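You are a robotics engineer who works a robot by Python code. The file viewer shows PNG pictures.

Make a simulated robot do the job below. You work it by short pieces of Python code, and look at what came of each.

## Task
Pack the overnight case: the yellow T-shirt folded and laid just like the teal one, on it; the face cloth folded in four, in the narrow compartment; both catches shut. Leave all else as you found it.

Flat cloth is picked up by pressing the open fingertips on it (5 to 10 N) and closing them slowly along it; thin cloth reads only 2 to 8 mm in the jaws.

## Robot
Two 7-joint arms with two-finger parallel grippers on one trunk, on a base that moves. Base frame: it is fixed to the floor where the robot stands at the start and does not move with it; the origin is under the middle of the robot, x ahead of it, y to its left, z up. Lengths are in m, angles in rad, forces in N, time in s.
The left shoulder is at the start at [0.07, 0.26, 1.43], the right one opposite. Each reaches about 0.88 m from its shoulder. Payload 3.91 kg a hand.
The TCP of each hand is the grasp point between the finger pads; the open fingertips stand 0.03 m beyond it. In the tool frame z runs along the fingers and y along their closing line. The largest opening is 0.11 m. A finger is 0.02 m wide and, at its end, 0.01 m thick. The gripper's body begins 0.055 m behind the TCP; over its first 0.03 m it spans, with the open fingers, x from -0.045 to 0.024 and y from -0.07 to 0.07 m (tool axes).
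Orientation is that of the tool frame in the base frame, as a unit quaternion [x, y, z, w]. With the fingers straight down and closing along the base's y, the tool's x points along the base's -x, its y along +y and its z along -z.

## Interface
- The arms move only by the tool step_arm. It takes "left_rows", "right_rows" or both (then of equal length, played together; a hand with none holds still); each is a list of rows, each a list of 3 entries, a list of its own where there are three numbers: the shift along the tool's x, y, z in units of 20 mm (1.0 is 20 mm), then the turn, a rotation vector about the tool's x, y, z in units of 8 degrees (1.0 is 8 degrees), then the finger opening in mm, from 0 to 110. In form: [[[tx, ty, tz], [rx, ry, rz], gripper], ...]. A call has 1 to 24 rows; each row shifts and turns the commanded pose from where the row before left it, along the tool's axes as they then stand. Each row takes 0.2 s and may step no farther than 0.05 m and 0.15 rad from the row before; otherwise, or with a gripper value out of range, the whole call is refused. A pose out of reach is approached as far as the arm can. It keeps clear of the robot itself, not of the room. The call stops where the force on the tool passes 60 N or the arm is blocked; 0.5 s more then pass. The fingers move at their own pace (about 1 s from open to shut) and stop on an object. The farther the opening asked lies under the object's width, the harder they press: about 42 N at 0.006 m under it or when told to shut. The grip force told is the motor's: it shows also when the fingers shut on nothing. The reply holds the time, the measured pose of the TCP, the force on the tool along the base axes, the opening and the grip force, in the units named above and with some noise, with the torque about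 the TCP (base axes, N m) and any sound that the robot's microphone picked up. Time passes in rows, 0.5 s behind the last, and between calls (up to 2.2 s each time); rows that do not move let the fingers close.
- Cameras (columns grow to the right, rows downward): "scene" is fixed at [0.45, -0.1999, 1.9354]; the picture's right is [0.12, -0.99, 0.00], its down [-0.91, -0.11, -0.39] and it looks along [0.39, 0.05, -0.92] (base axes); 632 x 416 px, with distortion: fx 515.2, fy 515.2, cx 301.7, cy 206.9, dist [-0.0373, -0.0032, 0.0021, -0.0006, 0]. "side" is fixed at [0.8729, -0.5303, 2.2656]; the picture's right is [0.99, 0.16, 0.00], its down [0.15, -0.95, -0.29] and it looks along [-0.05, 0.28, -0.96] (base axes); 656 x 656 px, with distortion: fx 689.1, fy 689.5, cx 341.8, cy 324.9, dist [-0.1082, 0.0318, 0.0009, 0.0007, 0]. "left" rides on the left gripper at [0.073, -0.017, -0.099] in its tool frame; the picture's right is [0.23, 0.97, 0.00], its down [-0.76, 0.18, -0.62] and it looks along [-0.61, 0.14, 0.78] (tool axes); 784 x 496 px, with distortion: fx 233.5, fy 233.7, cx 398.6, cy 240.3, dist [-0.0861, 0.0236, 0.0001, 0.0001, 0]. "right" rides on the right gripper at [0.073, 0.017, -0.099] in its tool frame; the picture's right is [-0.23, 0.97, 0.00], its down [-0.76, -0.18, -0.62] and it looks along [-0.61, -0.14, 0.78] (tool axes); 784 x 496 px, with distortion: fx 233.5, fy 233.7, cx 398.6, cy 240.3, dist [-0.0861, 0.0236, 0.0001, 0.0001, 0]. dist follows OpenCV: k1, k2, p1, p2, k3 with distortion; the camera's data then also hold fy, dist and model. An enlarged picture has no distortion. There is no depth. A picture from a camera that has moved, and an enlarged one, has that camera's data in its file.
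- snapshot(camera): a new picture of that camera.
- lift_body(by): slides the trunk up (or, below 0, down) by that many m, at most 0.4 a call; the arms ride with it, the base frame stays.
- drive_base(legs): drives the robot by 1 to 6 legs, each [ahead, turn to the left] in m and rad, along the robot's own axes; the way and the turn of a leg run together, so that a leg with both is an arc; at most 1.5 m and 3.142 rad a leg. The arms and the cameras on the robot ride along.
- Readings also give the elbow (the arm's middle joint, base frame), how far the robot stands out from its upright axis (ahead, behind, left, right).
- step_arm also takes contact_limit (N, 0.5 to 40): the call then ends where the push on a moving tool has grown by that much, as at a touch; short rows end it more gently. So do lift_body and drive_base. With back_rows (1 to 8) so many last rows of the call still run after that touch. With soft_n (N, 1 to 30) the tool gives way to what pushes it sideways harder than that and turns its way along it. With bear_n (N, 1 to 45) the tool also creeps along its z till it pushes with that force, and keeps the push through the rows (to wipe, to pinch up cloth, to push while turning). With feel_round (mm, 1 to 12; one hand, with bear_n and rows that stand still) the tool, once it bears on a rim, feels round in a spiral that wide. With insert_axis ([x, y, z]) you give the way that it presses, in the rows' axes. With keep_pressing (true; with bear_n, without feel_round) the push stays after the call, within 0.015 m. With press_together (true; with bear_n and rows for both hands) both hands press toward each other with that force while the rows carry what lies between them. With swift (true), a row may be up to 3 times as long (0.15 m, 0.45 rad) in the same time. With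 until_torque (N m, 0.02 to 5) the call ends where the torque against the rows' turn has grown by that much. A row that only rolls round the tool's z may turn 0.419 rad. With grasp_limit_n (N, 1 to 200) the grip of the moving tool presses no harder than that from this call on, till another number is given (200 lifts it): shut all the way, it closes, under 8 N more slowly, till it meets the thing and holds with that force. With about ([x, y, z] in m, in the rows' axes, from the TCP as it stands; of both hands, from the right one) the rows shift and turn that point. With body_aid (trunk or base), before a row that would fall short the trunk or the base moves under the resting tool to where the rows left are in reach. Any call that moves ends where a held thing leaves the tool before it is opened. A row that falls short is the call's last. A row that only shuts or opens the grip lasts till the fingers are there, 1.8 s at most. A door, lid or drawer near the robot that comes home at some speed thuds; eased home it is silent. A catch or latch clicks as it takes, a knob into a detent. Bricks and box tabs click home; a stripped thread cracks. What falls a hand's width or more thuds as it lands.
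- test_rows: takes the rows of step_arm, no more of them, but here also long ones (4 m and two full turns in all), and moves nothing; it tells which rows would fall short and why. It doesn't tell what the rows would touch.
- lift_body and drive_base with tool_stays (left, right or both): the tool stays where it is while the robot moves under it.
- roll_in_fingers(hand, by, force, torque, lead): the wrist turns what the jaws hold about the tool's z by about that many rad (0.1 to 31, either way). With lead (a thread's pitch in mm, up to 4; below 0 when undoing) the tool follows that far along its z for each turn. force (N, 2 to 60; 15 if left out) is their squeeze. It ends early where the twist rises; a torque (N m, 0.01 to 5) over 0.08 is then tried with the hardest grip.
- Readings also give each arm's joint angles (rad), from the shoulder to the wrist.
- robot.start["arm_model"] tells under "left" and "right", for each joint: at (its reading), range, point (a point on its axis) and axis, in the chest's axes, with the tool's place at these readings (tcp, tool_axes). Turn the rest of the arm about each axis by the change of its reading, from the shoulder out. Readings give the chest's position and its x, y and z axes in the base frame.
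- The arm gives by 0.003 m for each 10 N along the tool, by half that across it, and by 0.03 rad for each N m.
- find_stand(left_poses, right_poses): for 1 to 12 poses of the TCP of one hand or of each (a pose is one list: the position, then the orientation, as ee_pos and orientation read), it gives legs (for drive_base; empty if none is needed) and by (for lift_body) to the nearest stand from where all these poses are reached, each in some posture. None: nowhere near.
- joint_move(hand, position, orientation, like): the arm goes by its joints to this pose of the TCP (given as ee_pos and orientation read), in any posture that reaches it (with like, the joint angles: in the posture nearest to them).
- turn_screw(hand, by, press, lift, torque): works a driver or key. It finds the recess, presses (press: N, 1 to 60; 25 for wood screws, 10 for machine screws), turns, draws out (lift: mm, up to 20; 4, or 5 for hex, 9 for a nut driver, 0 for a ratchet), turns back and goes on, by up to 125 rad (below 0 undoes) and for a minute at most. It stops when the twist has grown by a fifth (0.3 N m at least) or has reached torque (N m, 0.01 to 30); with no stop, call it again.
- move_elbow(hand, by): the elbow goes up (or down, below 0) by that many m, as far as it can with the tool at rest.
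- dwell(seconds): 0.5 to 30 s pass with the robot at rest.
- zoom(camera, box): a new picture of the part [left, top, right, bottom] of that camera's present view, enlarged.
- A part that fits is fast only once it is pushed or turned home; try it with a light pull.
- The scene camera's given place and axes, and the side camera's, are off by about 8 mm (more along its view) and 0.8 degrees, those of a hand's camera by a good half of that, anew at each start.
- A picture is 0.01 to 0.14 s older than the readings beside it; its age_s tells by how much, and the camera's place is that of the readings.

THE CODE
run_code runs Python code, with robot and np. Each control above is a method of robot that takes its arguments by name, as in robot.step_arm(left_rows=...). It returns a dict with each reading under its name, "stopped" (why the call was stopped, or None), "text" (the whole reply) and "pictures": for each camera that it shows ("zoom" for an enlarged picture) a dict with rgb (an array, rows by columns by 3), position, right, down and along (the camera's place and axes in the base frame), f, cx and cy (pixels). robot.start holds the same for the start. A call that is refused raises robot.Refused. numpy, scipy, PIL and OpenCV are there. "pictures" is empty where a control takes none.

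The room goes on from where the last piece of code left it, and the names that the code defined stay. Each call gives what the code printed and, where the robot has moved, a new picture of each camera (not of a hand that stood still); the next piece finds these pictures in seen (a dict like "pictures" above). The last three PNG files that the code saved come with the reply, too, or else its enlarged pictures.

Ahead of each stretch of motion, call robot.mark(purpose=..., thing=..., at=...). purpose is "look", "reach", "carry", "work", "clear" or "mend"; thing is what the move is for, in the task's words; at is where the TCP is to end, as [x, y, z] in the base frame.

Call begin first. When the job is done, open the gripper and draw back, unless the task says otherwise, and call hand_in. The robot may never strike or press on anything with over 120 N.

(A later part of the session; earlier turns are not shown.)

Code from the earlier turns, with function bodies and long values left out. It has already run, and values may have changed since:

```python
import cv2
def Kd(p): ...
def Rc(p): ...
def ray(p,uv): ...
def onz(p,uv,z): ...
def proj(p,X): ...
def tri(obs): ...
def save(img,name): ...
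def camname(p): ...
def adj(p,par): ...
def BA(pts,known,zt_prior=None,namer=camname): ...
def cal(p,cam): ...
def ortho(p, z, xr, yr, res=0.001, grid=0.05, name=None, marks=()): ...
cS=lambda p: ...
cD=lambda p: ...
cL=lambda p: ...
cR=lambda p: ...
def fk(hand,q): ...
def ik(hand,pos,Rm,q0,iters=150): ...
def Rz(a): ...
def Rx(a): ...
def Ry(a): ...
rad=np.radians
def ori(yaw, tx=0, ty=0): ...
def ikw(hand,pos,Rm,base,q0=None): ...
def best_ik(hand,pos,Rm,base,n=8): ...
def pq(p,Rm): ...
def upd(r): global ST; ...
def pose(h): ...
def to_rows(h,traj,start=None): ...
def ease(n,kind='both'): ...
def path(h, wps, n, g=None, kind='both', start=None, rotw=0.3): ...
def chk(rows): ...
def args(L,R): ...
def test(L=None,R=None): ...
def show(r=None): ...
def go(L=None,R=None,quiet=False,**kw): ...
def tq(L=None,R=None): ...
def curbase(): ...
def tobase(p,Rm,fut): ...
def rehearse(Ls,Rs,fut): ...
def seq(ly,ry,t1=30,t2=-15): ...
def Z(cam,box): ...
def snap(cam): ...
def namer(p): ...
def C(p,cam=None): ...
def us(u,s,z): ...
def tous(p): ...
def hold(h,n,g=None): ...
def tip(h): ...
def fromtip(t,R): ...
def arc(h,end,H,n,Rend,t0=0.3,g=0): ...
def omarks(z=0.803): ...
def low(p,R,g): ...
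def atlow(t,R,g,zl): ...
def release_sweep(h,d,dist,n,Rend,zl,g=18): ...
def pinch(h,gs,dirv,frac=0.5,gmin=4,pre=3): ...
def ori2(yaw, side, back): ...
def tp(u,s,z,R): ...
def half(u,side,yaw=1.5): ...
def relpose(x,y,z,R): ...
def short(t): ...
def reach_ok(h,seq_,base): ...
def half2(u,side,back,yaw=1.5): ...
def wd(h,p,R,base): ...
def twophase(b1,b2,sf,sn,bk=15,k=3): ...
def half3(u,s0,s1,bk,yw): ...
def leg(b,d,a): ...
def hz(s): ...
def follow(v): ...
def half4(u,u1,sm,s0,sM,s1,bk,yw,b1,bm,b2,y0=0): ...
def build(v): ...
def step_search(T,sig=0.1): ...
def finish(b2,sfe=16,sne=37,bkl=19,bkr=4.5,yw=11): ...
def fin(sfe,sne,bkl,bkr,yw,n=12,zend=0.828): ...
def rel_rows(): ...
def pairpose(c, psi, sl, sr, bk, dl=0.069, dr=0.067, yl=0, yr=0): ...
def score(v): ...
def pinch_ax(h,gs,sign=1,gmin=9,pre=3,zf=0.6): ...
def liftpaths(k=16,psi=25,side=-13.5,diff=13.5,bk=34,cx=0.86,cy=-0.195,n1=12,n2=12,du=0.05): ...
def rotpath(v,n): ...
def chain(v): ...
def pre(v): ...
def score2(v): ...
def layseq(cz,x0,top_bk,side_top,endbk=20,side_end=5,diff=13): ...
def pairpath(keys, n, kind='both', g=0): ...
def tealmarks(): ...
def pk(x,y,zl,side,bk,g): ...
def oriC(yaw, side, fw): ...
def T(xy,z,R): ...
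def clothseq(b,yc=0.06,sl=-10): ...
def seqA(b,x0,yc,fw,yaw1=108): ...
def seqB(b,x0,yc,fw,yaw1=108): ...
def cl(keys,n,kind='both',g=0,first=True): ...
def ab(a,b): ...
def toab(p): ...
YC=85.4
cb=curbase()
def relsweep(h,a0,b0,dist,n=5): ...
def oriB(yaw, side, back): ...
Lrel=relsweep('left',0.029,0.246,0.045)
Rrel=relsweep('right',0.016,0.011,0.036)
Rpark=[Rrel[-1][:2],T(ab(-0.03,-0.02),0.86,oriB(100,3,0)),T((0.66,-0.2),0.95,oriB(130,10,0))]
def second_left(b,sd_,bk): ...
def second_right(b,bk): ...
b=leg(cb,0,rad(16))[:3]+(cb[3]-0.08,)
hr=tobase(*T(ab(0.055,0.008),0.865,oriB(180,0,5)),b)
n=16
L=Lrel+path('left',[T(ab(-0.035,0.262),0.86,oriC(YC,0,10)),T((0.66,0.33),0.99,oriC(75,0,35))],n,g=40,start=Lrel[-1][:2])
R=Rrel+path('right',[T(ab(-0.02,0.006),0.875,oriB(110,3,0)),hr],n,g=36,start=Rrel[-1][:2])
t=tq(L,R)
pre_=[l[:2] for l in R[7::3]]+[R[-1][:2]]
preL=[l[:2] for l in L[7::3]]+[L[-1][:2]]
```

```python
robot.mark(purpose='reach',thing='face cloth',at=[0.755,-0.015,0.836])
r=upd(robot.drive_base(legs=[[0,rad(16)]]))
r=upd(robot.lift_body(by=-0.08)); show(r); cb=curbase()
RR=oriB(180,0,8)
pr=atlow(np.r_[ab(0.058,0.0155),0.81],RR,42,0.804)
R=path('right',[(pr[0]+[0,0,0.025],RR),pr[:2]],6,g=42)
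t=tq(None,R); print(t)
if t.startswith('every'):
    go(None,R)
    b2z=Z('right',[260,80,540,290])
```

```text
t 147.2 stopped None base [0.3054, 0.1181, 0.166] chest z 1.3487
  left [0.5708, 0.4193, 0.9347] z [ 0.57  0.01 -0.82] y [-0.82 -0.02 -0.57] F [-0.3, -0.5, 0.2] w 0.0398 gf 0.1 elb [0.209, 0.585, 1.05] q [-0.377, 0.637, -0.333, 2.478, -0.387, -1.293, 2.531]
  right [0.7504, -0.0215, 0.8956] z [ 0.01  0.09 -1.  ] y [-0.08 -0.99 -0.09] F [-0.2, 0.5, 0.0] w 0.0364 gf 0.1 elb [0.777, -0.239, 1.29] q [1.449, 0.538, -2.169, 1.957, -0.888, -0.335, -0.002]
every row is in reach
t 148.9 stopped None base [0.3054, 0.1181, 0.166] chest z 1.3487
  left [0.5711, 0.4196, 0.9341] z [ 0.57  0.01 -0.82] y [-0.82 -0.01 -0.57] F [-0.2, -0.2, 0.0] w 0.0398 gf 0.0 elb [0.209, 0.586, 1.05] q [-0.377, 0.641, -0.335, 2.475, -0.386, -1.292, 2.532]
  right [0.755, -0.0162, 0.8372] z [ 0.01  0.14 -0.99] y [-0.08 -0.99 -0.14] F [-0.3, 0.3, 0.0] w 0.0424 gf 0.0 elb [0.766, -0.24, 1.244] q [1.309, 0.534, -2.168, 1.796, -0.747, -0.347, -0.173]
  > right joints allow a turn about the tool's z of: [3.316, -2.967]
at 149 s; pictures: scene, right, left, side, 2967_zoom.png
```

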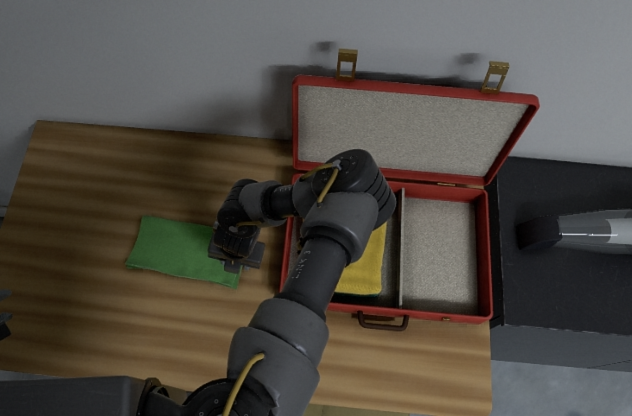

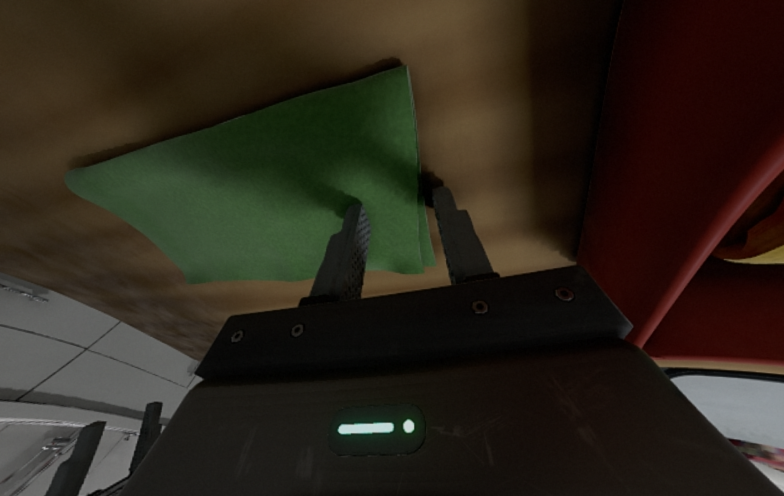

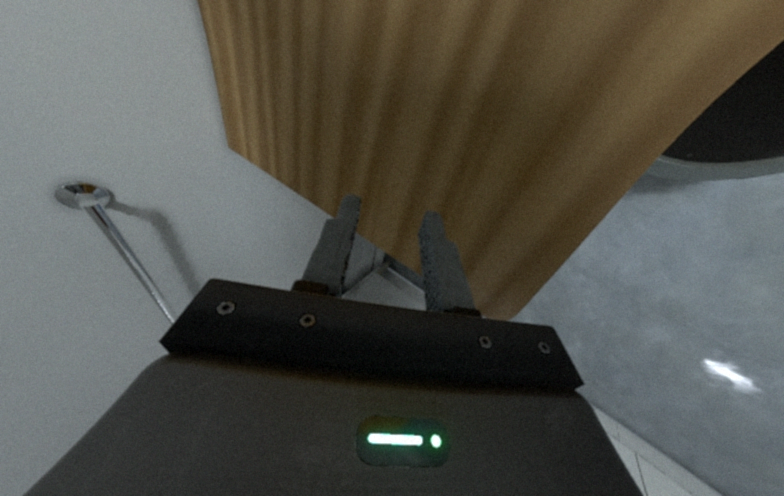

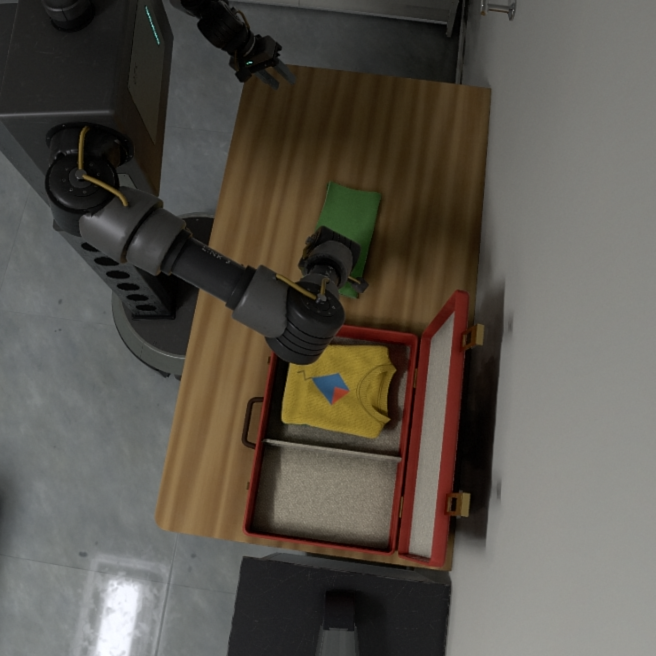

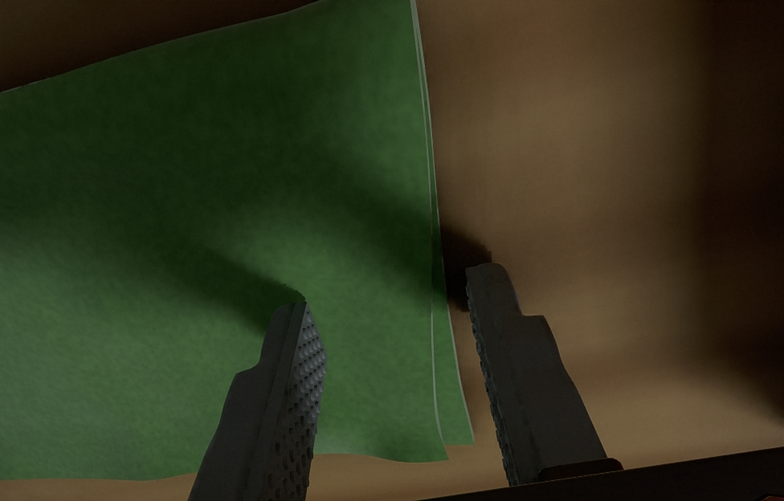

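```python
gs=[38,34,30,26,22,18,14,10,0,0]
robot.mark(purpose='work',thing='face cloth',at=[0.756,0.0,0.835])
go(None,pinch_ax('right',gs,sign=-1,gmin=8,pre=4,zf=0.3),bear_n=6)
b2z=Z('right',[260,60,540,290]); print(toab(tip('right')))
```

```text
t 152.2 stopped None base [0.3054, 0.1181, 0.166] chest z 1.3487
  left [0.5704, 0.4195, 0.9343] z [ 0.57  0.01 -0.82] y [-0.82 -0.01 -0.57] F [-0.2, -0.1, 0.3] w 0.0398 gf 0.0 elb [0.209, 0.586, 1.05] q [-0.377, 0.639, -0.335, 2.475, -0.386, -1.292, 2.532]
  right [0.7557, 0.001, 0.8351] z [ 0.02  0.14 -0.99] y [-0.08 -0.99 -0.14] F [-1.2, -0.9, 7.5] w 0.0089 gf 34.5 elb [0.769, -0.226, 1.239] q [1.297, 0.496, -2.15, 1.773, -0.757, -0.354, -0.148]
  > right joints allow a turn about the tool's z of: [3.316, -2.967]
[0.0577 0.0329]
at 152 s; pictures: scene, right, side, 2970_zoom.png
```

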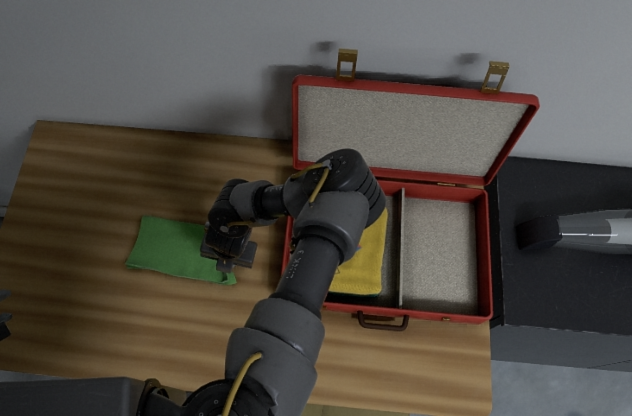

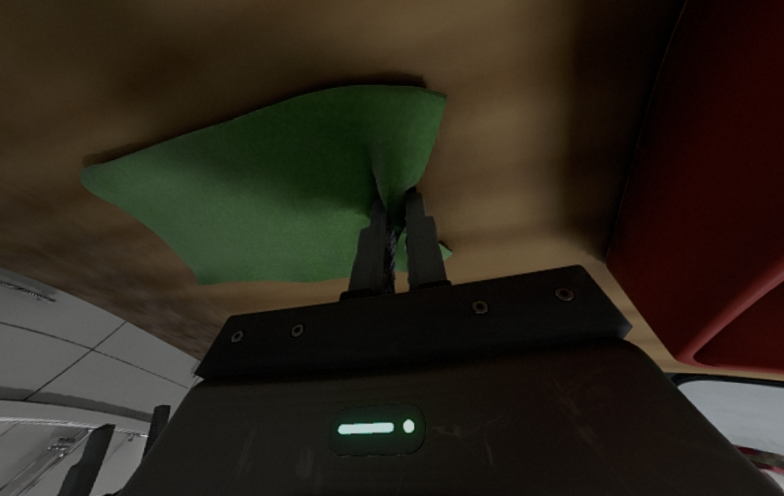

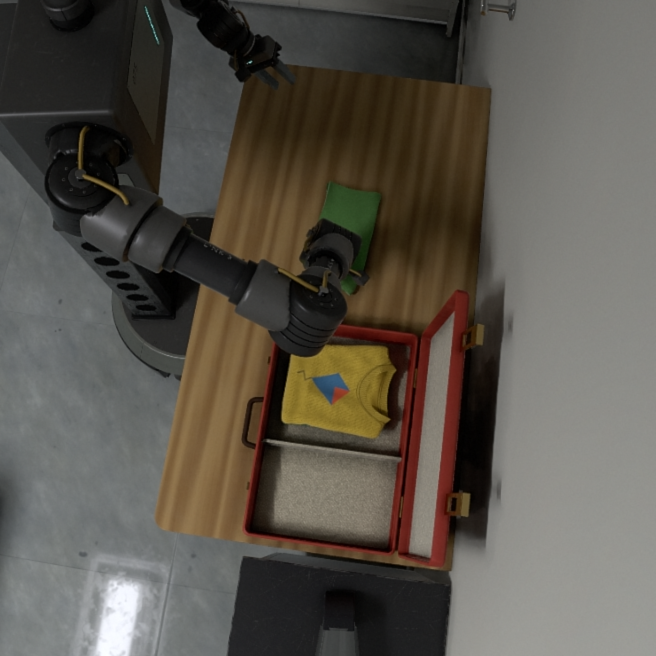

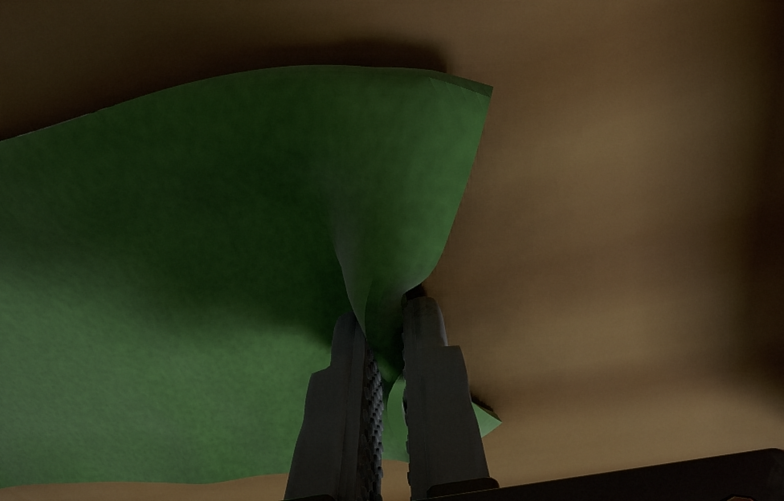

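```python
for bk in (22,16,10):
    R=path('right',[T(ab(0.058,0.052),0.85,oriB(180,0,7)),T(ab(0.058,0.09),0.882,oriB(180,0,2)),T(ab(0.058,0.135),0.89,oriB(180,0,-4)),T(ab(0.058,0.19),0.868,oriB(180,0,-bk*0.7)),T(ab(0.058,0.222),0.83,oriB(180,0,-bk))],16,g=0)
    Rs=[atlow(np.r_[ab(0.058,b_),0.82],oriB(180,0,-bk*f),20,0.817) for b_,f in ((0.235,0.7),(0.255,0.3),(0.272,0))]
    t=tq(None,R+Rs); print(bk,t,chk(to_rows('right',R)))
    if t.startswith('every'): break
if t.startswith('every'):
    robot.mark(purpose='work',thing='face cloth',at=[float(x) for x in R[-1][0]])
    go(None,R)
    zs=Z('side',[280,140,420,300]); zsc=Z('scene',[100,190,260,310]); b2z=Z('right',[240,40,600,300])
    o=ortho(C(zs),0.81,(0.66,0.90),(0.03,0.28),0.0004,name='o1.png',marks=[ab(0,0),ab(0,0.26)])
    o=ortho(C(zsc),0.81,(0.66,0.90),(0.03,0.28),0.0004,name='o2.png',marks=[ab(0,0),ab(0,0.26)])
    save(b2z['rgb'],'o3.png')
```

```text
22 right hand would fall short: row 15, 16 (row 15: the arm would meet the robot's body; short by 0.003 m and 0.0 rad; another posture of the arm reaches the last pose) (np.float64(0.021), np.float64(0.062))
16 every row is in reach (np.float64(0.021), np.float64(0.044))
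t 155.9 stopped None base [0.3054, 0.1181, 0.166] chest z 1.3491
  left [0.5709, 0.42, 0.934] z [ 0.57  0.01 -0.82] y [-0.82 -0.02 -0.57] F [-0.6, 0.0, -0.1] w 0.0398 gf 0.2 elb [0.2081, 0.585, 1.05] q [-0.379, 0.635, -0.33, 2.475, -0.389, -1.29, 2.529]
  right [0.7718, 0.2025, 0.8565] z [-0.03 -0.28 -0.96] y [-0.08 -0.96  0.28] F [0.2, 0.2, 0.3] w 0.0067 gf 25.8 elb [0.713, 0.087, 1.239] q [1.3, -0.374, -2.244, 0.876, -1.253, 0.157, 0.017]
  > right joints allow a turn about the tool's z of: [3.142, -3.142]
at 156 s; pictures: scene, right, side, o1.png, o2.png, o3.png
```

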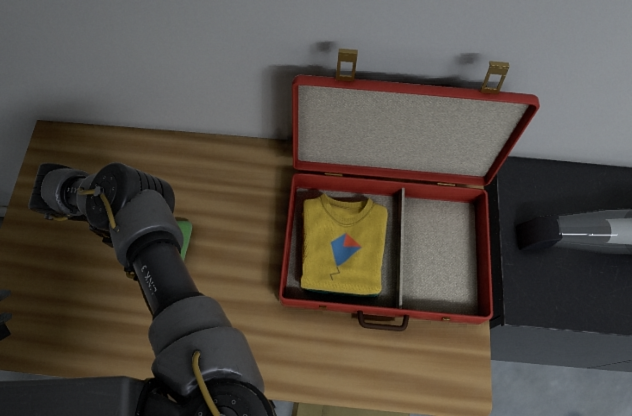

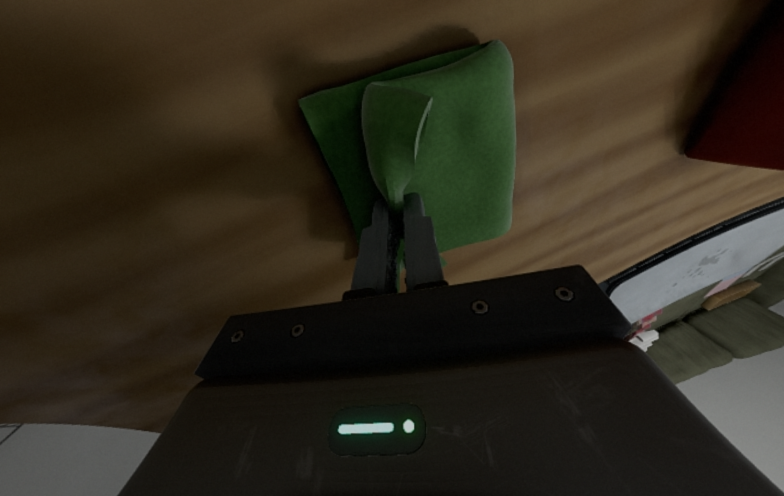

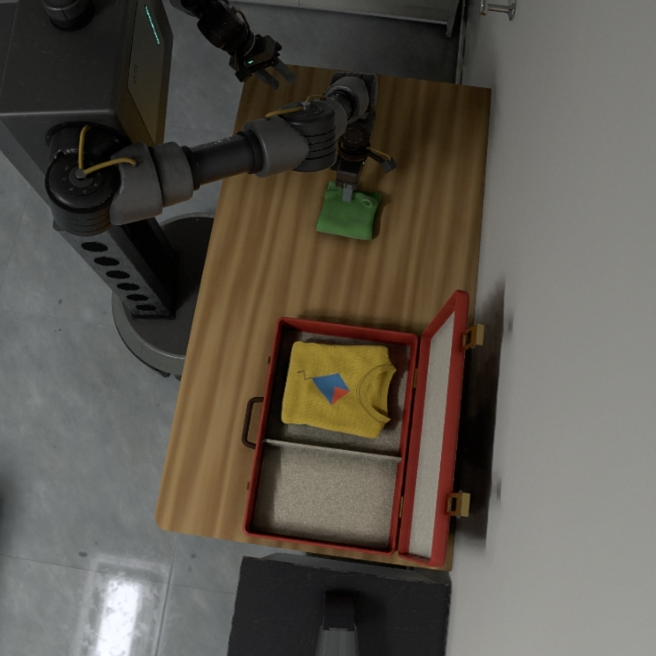

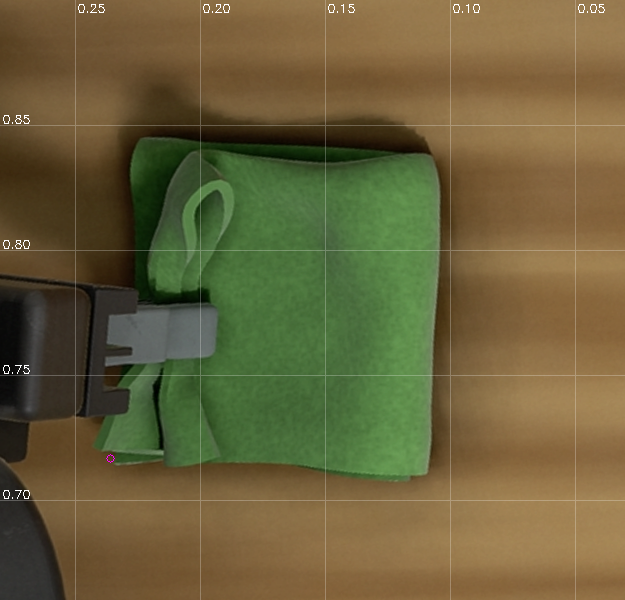

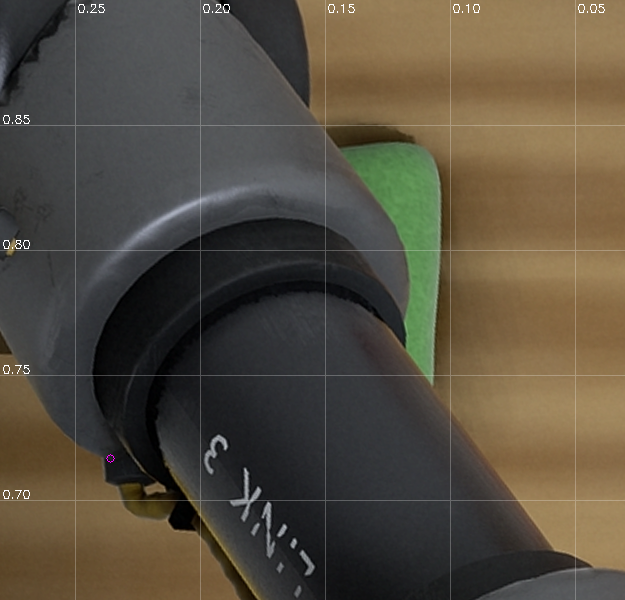

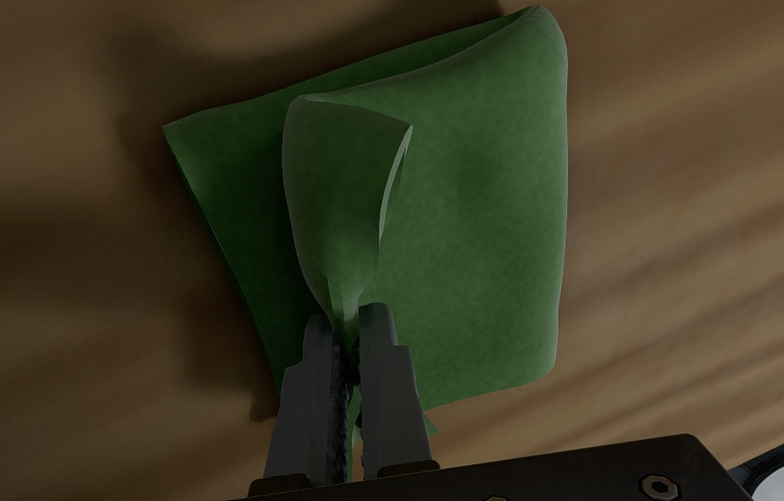

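```python
R=[atlow(np.r_[ab(0.059,0.220),0.82],oriB(180,0,-15),0,0.819),atlow(np.r_[ab(0.06,0.221),0.82],oriB(180,0,-14),14,0.817),atlow(np.r_[ab(0.06,0.224),0.82],oriB(180,0,-12),24,0.817)]
for f in np.arange(1,7)/6: R.append(atlow(np.r_[ab(0.06+0.003*f,0.224+0.05*f),0.82],oriB(180,0,-12*(1-f)),24,0.816))
R+=path('right',[T(ab(0.063,0.278),0.85,oriB(180,0,2)),T(ab(0.064,0.22),0.895,oriB(180,0,6)),T(ab(0.065,0.14),0.885,oriB(180,0,11))],11,g=54,start=R[-1][:2])
t=tq(None,R); print(t,chk(to_rows('right',R)))
if t.startswith('every'):
    robot.mark(purpose='clear',thing='face cloth',at=[float(x) for x in R[-1][0]])
    go(None,R)
    zs=Z('side',[280,140,420,300]); b2z=Z('right',[180,40,560,300])
    o=ortho(C(zs),0.81,(0.66,0.90),(0.03,0.28),0.0004,name='o1.png',marks=[ab(0,0),ab(0,0.26)])
    o=ortho(C(b2z),0.81,(0.66,0.90),(0.03,0.28),0.0004,name='o2.png',marks=[ab(0,0),ab(0,0.26)])
    save(b2z['rgb'],'o3.png')
```

```text
every row is in reach (np.float64(0.026), np.float64(0.035))
t 160.3 stopped None base [0.3054, 0.1181, 0.166] chest z 1.3486
  left [0.571, 0.4194, 0.934] z [ 0.57  0.01 -0.82] y [-0.82 -0.01 -0.57] F [-0.4, 0.3, 0.2] w 0.0398 gf 0.1 elb [0.208, 0.586, 1.05] q [-0.379, 0.641, -0.339, 2.475, -0.365, -1.292, 2.513]
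  right [0.7716, 0.1049, 0.9132] z [ 0.01  0.2  -0.98] y [-0.08 -0.98 -0.2 ] F [-0.6, 0.2, -0.3] w 0.0538 gf 0.1 elb [0.79, -0.159, 1.274] q [1.4, 0.326, -1.984, 1.784, -0.939, -0.269, 0.061]
  > right joints allow a turn about the tool's z of: [3.142, -3.142]
at 160 s; pictures: scene, right, side, o1.png, o2.png, o3.png
```

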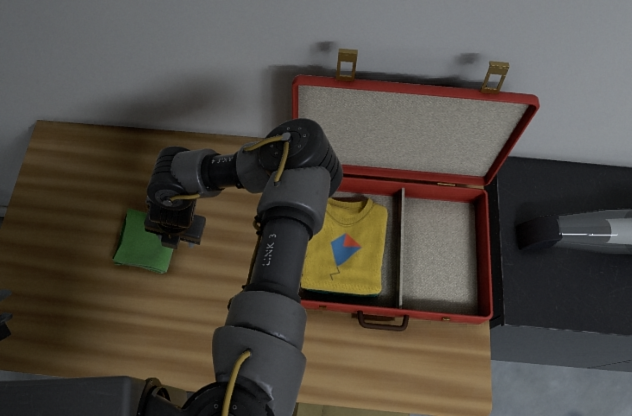

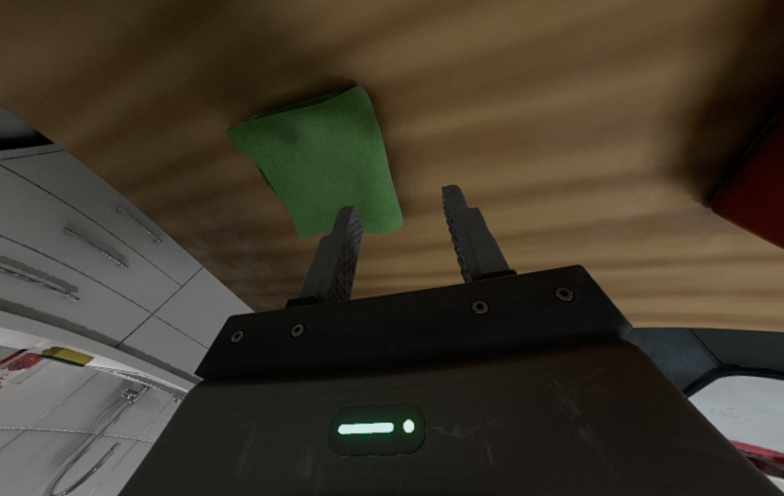

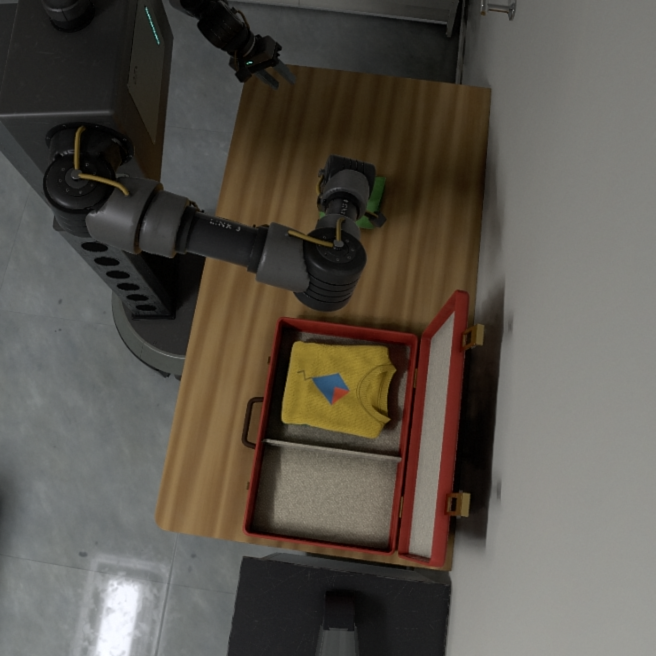

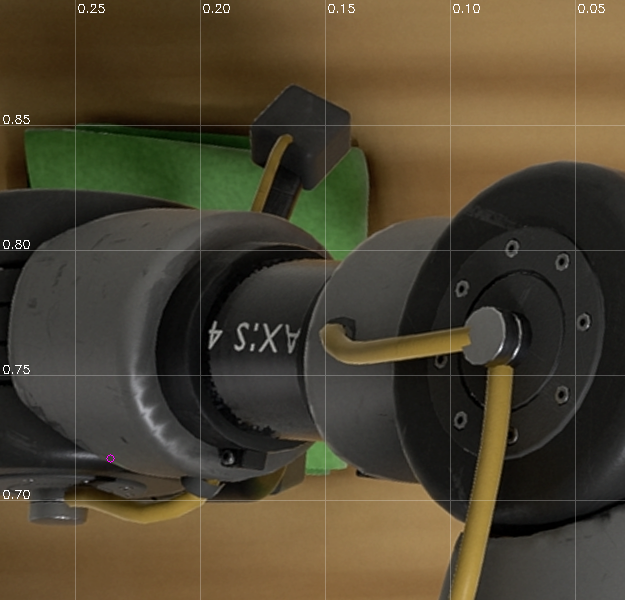

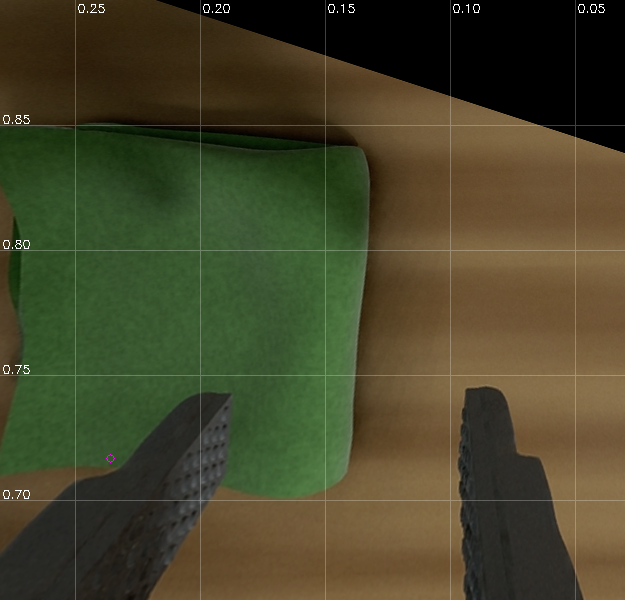

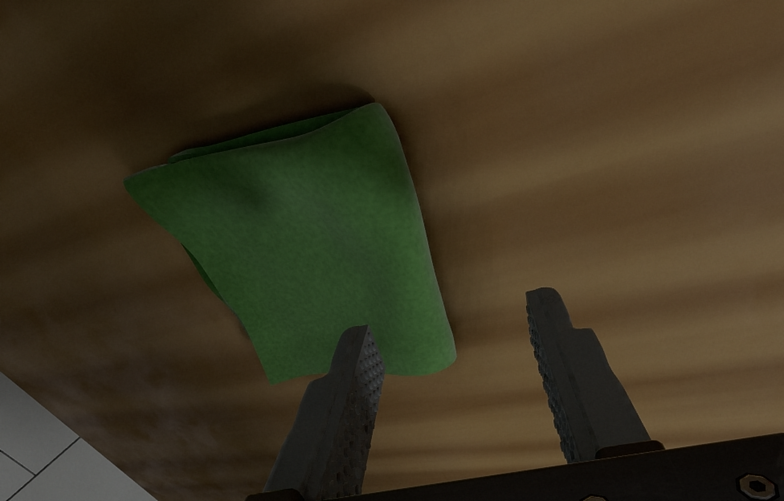

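```python
RR=oriB(180,0,12)
pr=atlow((0.777,0.1465,0.81),RR,52,0.8045)
R=path('right',[(pr[0]+[0,-0.002,0.035],RR),pr[:2]],7,g=52)
t=tq(None,R); print(t)
if t.startswith('every'):
    robot.mark(purpose='reach',thing='face cloth',at=[float(x) for x in pr[0]])
    go(None,R)
    b1z=Z('right',[240,40,560,290])
    gs=[48,43,38,33,28,23,18,13,0,0]
    go(None,pinch_ax('right',gs,sign=-1,gmin=11,pre=3,zf=0.5),bear_n=6)
    b2z=Z('right',[240,40,560,290])
```

```text
every row is in reach
t 162.1 stopped None base [0.3054, 0.1181, 0.166] chest z 1.3487
  left [0.571, 0.4196, 0.9341] z [ 0.57  0.01 -0.82] y [-0.82 -0.01 -0.57] F [-0.4, 0.2, 0.0] w 0.0398 gf 0.0 elb [0.208, 0.586, 1.05] q [-0.379, 0.639, -0.339, 2.475, -0.365, -1.292, 2.513]
  right [0.777, 0.1405, 0.8411] z [ 0.02  0.2  -0.98] y [-0.08 -0.98 -0.21] F [-0.6, -0.2, 0.4] w 0.0538 gf 0.0 elb [0.776, -0.117, 1.22] q [1.257, 0.209, -2.012, 1.518, -0.834, -0.272, -0.079]
  > right joints allow a turn about the tool's z of: [3.491, -3.142]
t 165.5 stopped None base [0.3054, 0.1181, 0.166] chest z 1.3486
  left [0.5703, 0.4195, 0.9343] z [ 0.58  0.01 -0.82] y [-0.82 -0.01 -0.58] F [-0.5, 0.2, 0.0] w 0.0398 gf 0.1 elb [0.208, 0.586, 1.05] q [-0.379, 0.639, -0.339, 2.475, -0.365, -1.292, 2.513]
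  right [0.7776, 0.1608, 0.8405] z [ 0.02  0.21 -0.98] y [-0.07 -0.98 -0.21] F [-0.9, -0.4, 5.7] w 0.0095 gf 42.0 elb [0.774, -0.099, 1.217] q [1.248, 0.161, -2.0, 1.464, -0.843, -0.258, -0.08]
  > right joints allow a turn about the tool's z of: [3.491, -3.142]
at 165 s; pictures: scene, right, side, 2986_zoom.png, 2988_zoom.png
```

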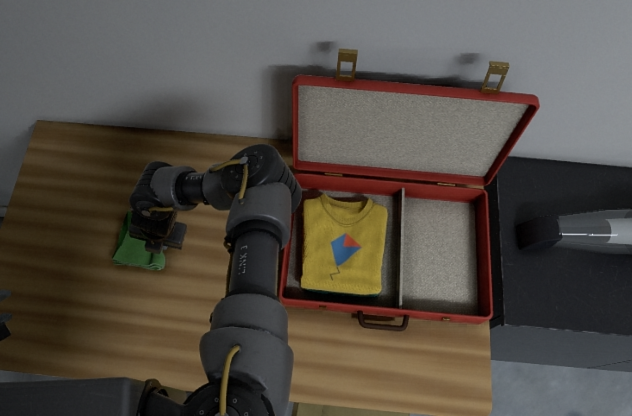

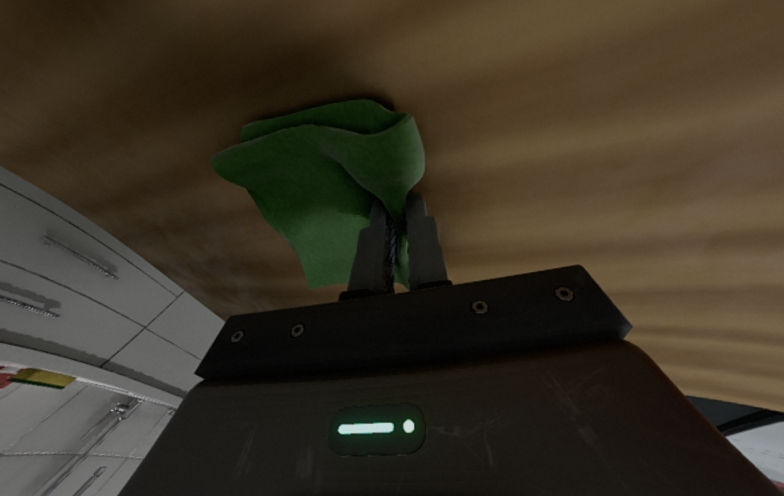

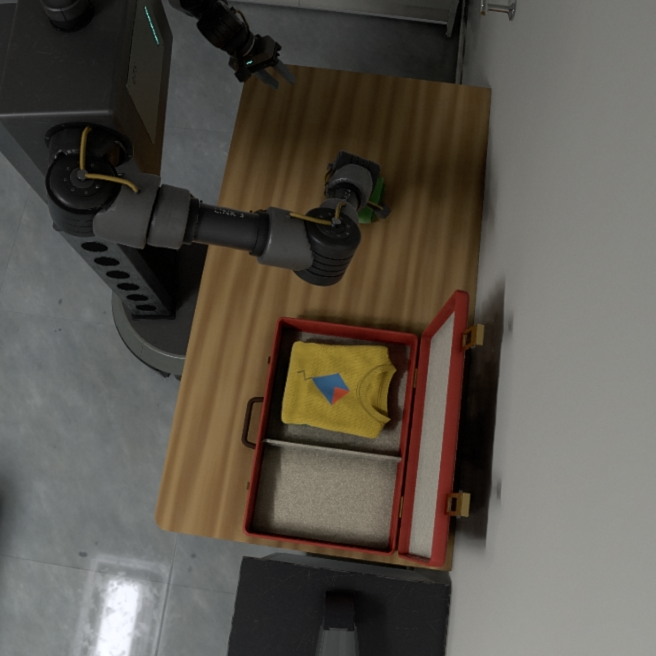

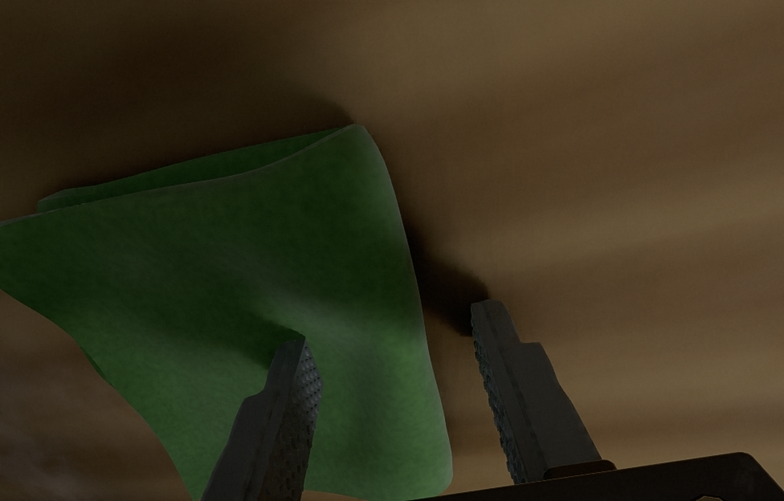

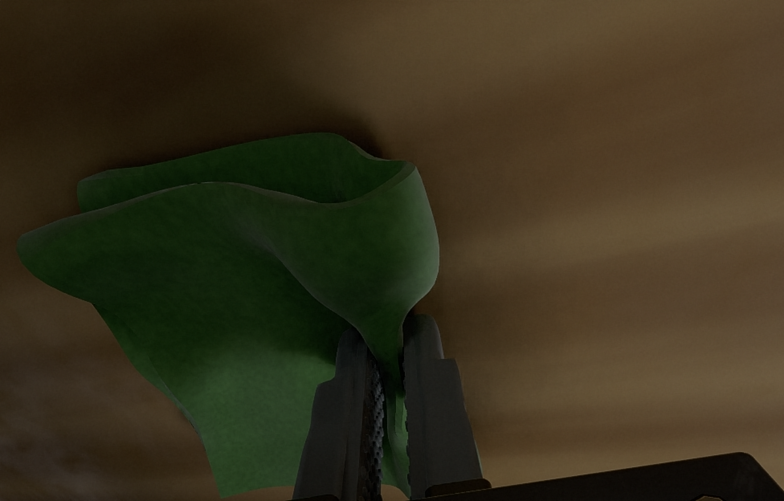

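```python
def oriY(yaw,tilt):
    # tilt: fingers lean toward the inner finger (tool -y side)
    return Rz(rad(yaw-175.4))@oriB(180,0,tilt)
print(oriY(92,30)[:,2],oriC(92,0,30)[:,2],oriY(92,30)[:,1])
R1=path('right',[T((0.778,0.172),0.86,oriY(175,14)),T((0.78,0.14),0.955,oriY(165,22)),T((0.80,0.0),1.005,oriY(140,28)),T((0.84,-0.25),1.01,oriY(108,32)),T((0.885,-0.44),0.99,oriY(93,35)),T((0.90,-0.471),0.95,oriY(92,35))],24,g=0)
t=tq(None,R1); print(t,chk(to_rows('right',R1)))
nx=[T((0.895,-0.471),0.90,oriY(92,35)),T((0.85,-0.472),0.875,oriY(92,32)),T((0.797,-0.474),0.83,oriY(92,25)),T((0.755,-0.475),0.825,oriY(92,5))]
print(short(rehearse(None,[x[:2] for x in R1[1::2]]+nx,cb)))
if t.startswith('every'):
    robot.mark(purpose='carry',thing='face cloth',at=[float(x) for x in R1[-1][0]])
    go(None,R1)
    b2z=Z('right',[260,0,660,290]); zs=Z('side',[260,420,440,580])
```

```text
[ 0.4997  0.0174 -0.866 ] [ 0.4997  0.0174 -0.866 ] [-0.8655 -0.0302 -0.5   ]
every row is in reach (np.float64(0.043), np.float64(0.117))
OK
t 170.7 stopped None base [0.3054, 0.1181, 0.166] chest z 1.3484
  left [0.5712, 0.4192, 0.9341] z [ 0.57  0.01 -0.82] y [-0.82 -0.01 -0.57] F [-0.2, 0.2, 0.4] w 0.0398 gf 0.0 elb [0.209, 0.587, 1.05] q [-0.377, 0.642, -0.342, 2.477, -0.363, -1.292, 2.517]
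  right [0.8807, -0.4723, 0.9728] z [ 0.57  0.01 -0.82] y [-0.82 -0.03 -0.57] F [-1.3, -1.7, -2.0] w 0.009 gf 40.7 elb [0.534, -0.488, 1.322] q [1.246, 1.497, -1.836, 1.513, -0.382, -0.087, 0.136]
  > right joints allow a turn about the tool's z of: [2.793, -3.142]
at 171 s; pictures: scene, right, side, 2993_zoom.png, 2994_zoom.png
```

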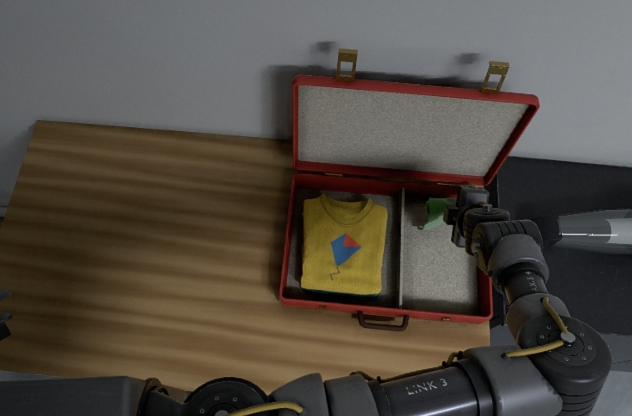

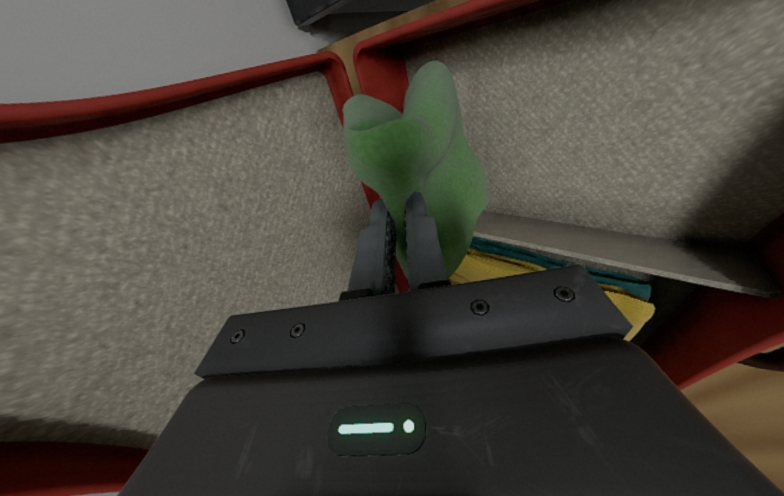

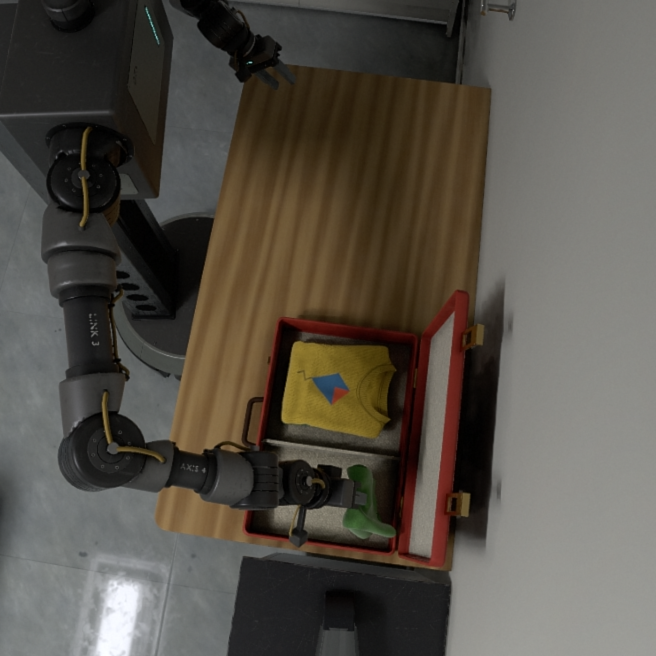

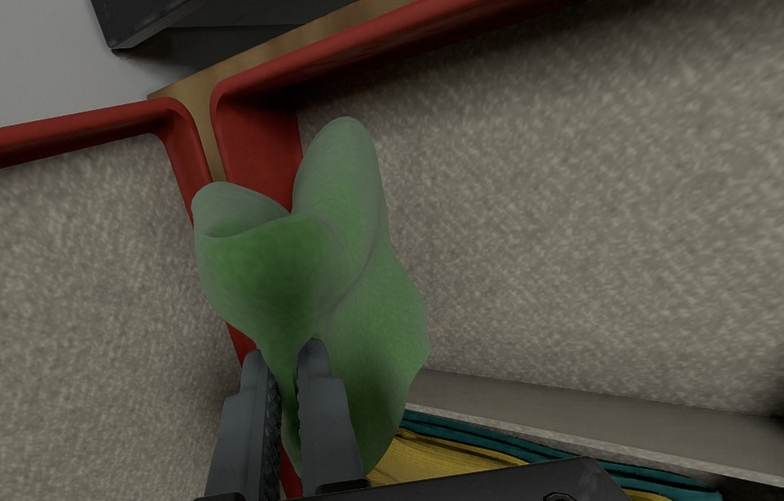

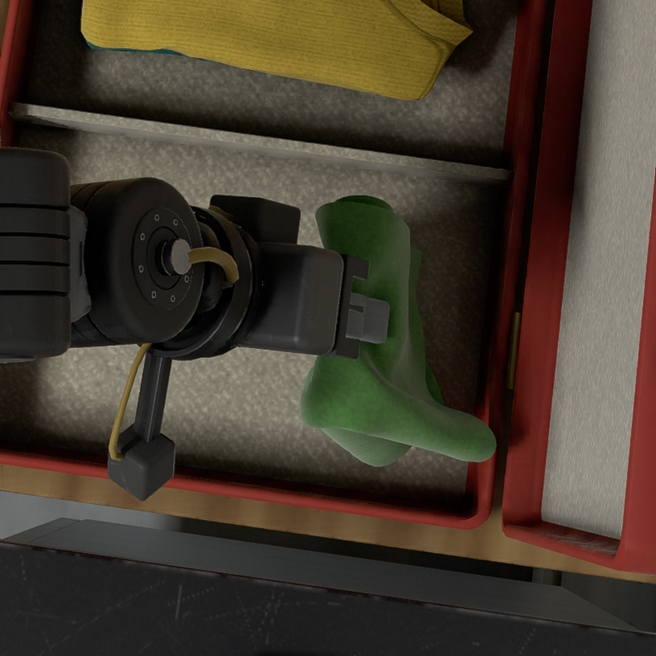

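```python
print(tri([(C(zs),(492,445)),(C(b2z),(205,187))]),tri([(C(zs),(378,463)),(C(b2z),(346,118))]))
print(onz(C(zs),[(355,197)],0.87),onz(C(zs),[(355,197)],0.94),tip('right'))
R=path('right',[T((0.885,-0.469),0.915,oriY(92,35)),T((0.865,-0.469),0.895,oriY(92,35)),T((0.825,-0.470),0.872,oriY(92,33)),T((0.795,-0.471),0.845,oriY(92,29)),T((0.782,-0.472),0.828,oriY(92,25))],14,g=0)
t=tq(None,R); print(t,chk(to_rows('right',R)))
if t.startswith('every'):
    robot.mark(purpose='carry',thing='face cloth',at=[float(x) for x in R[-1][0]])
    go(None,R)
    b2z=Z('right',[200,0,600,290]); zs=Z('side',[240,420,420,580])
```

```text
(array([ 0.9771, -0.524 ,  0.8878]), array([0.0033, 0.0033])) (array([ 0.9199, -0.5401,  0.8397]), array([0.0002, 0.0002]))
[[ 0.8852 -0.403   0.87  ]] [[ 0.8846 -0.4093  0.94  ]] [ 0.8978 -0.4719  0.9481]
every row is in reach (np.float64(0.015), np.float64(0.032))
t 174.6 stopped None base [0.3054, 0.1181, 0.166] chest z 1.3488
  left [0.571, 0.4194, 0.9341] z [ 0.57  0.01 -0.82] y [-0.82 -0.01 -0.57] F [-0.1, 0.0, 0.1] w 0.0398 gf 0.1 elb [0.208, 0.585, 1.05] q [-0.38, 0.637, -0.337, 2.475, -0.368, -1.29, 2.513]
  right [0.769, -0.472, 0.8558] z [ 0.42  0.02 -0.91] y [-0.91 -0.03 -0.42] F [-0.6, -0.8, -0.8] w 0.009 gf 40.7 elb [0.5359, -0.484, 1.299] q [1.031, 1.45, -2.072, 1.511, -0.099, -0.093, 0.187]
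  > right joints allow a turn about the tool's z of: [2.793, -3.142]
at 175 s; pictures: scene, right, side, 2998_zoom.png, 2999_zoom.png
```

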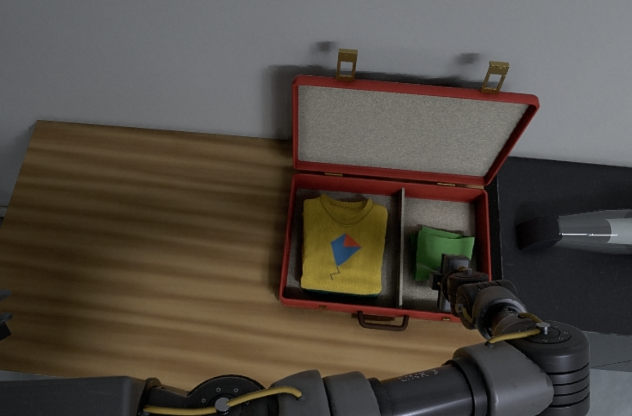

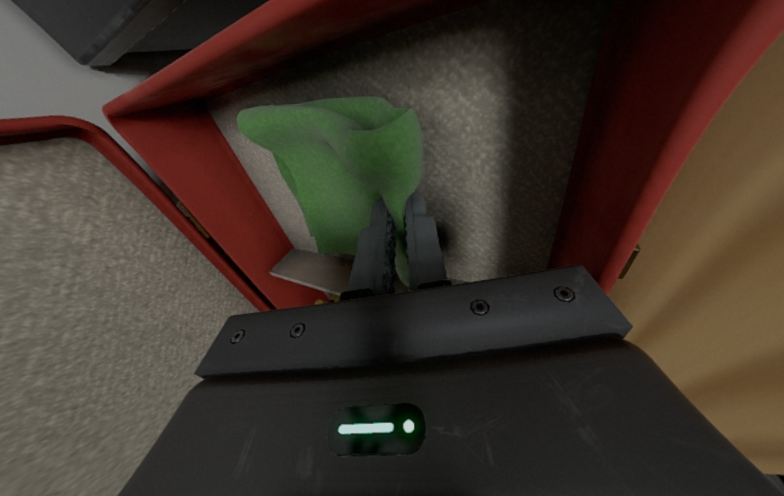

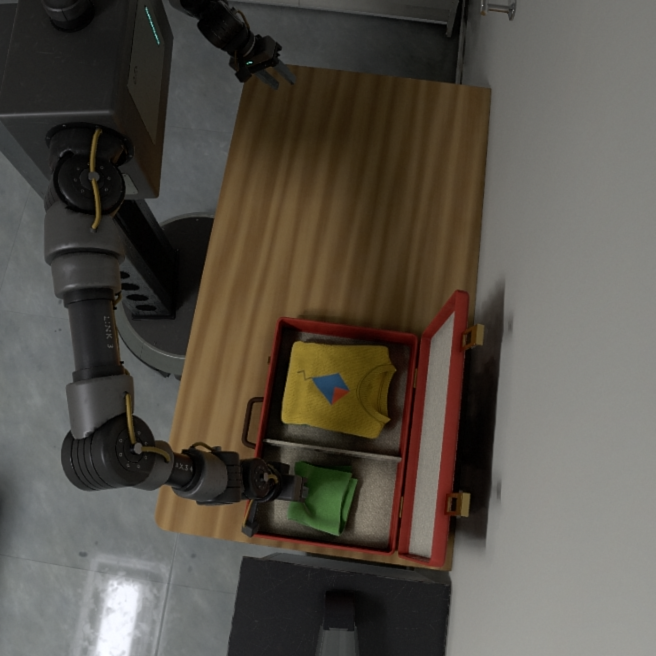

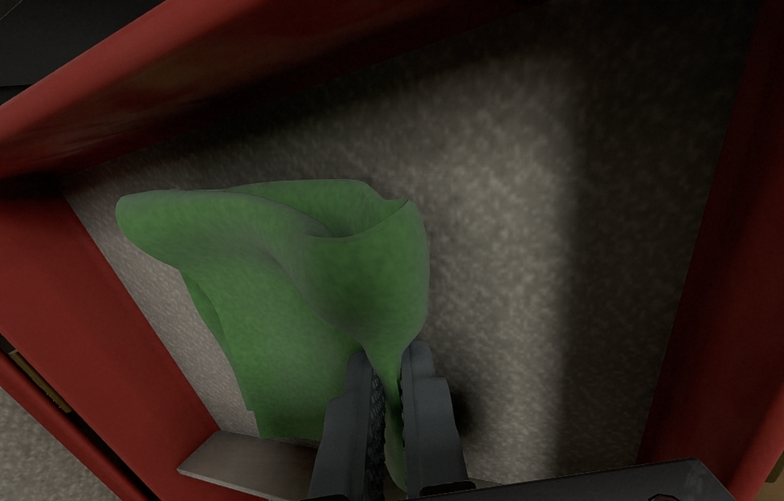

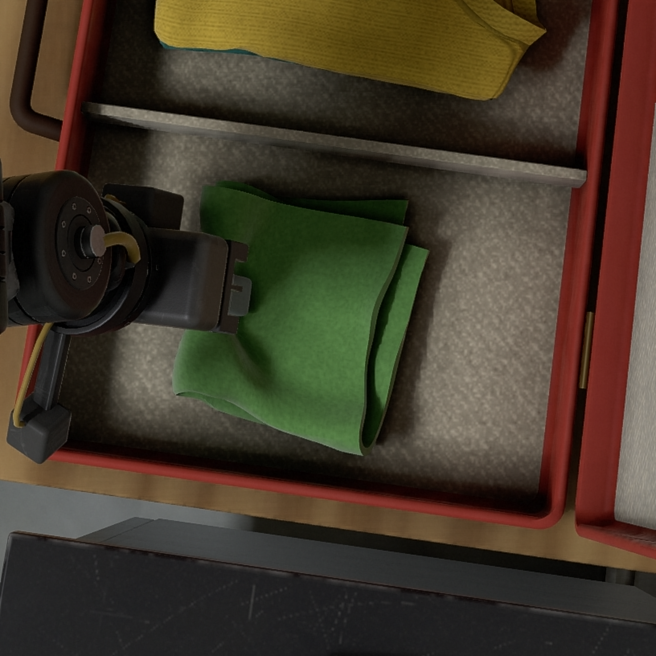

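```python
H0=np.array([0.9788,-0.342,0.874]); cw=rad(1.55)
eF=np.array([-np.cos(cw),-np.sin(cw),0]); eY=np.array([-np.sin(cw),np.cos(cw),0]); eZ=np.array([0,0,1.])
def lid(th,r,d,y=0.0):
    t=rad(th); return H0+r*(np.cos(t)*eF+np.sin(t)*eZ)+d*(-np.sin(t)*eF+np.cos(t)*eZ)+y*eY
def overlay(p,th,rr=0.302,dd=0.026,name='o1.png',w=0.2235):
    img=p['rgb'].copy(); c=C(p)
    def line(a,b,col):
        X=np.linspace(a,b,30); uv=proj(c,X)
        for u in uv:
            if 0<=u[0]<img.shape[1] and 0<=u[1]<img.shape[0]: cv2.circle(img,(int(round(u[0])),int(round(u[1]))),1,col,-1)
    for d,col in ((0.001,(0,255,255)),(dd,(0,255,0))):
        line(lid(th,rr,d,-w),lid(th,rr,d,w),col)
        for s in (-w,w): line(lid(th,0.004,d,s),lid(th,rr,d,s),col)
    line(lid(0,rr,-0.001,-w),lid(0,rr,-0.001,w),(255,255,0))
    save(img,name)
za_=Z('side',[380,270,520,580]); zb_=Z('scene',[270,30,560,220])
overlay(za_,95.3,name='o1.png'); overlay(zb_,95.3,name='o2.png')
zw=Z('side',[420,440,520,600]); save(zw['rgb'],'o3.png')
```

```text
at 175 s; pictures: o1.png, o2.png, o3.png
```

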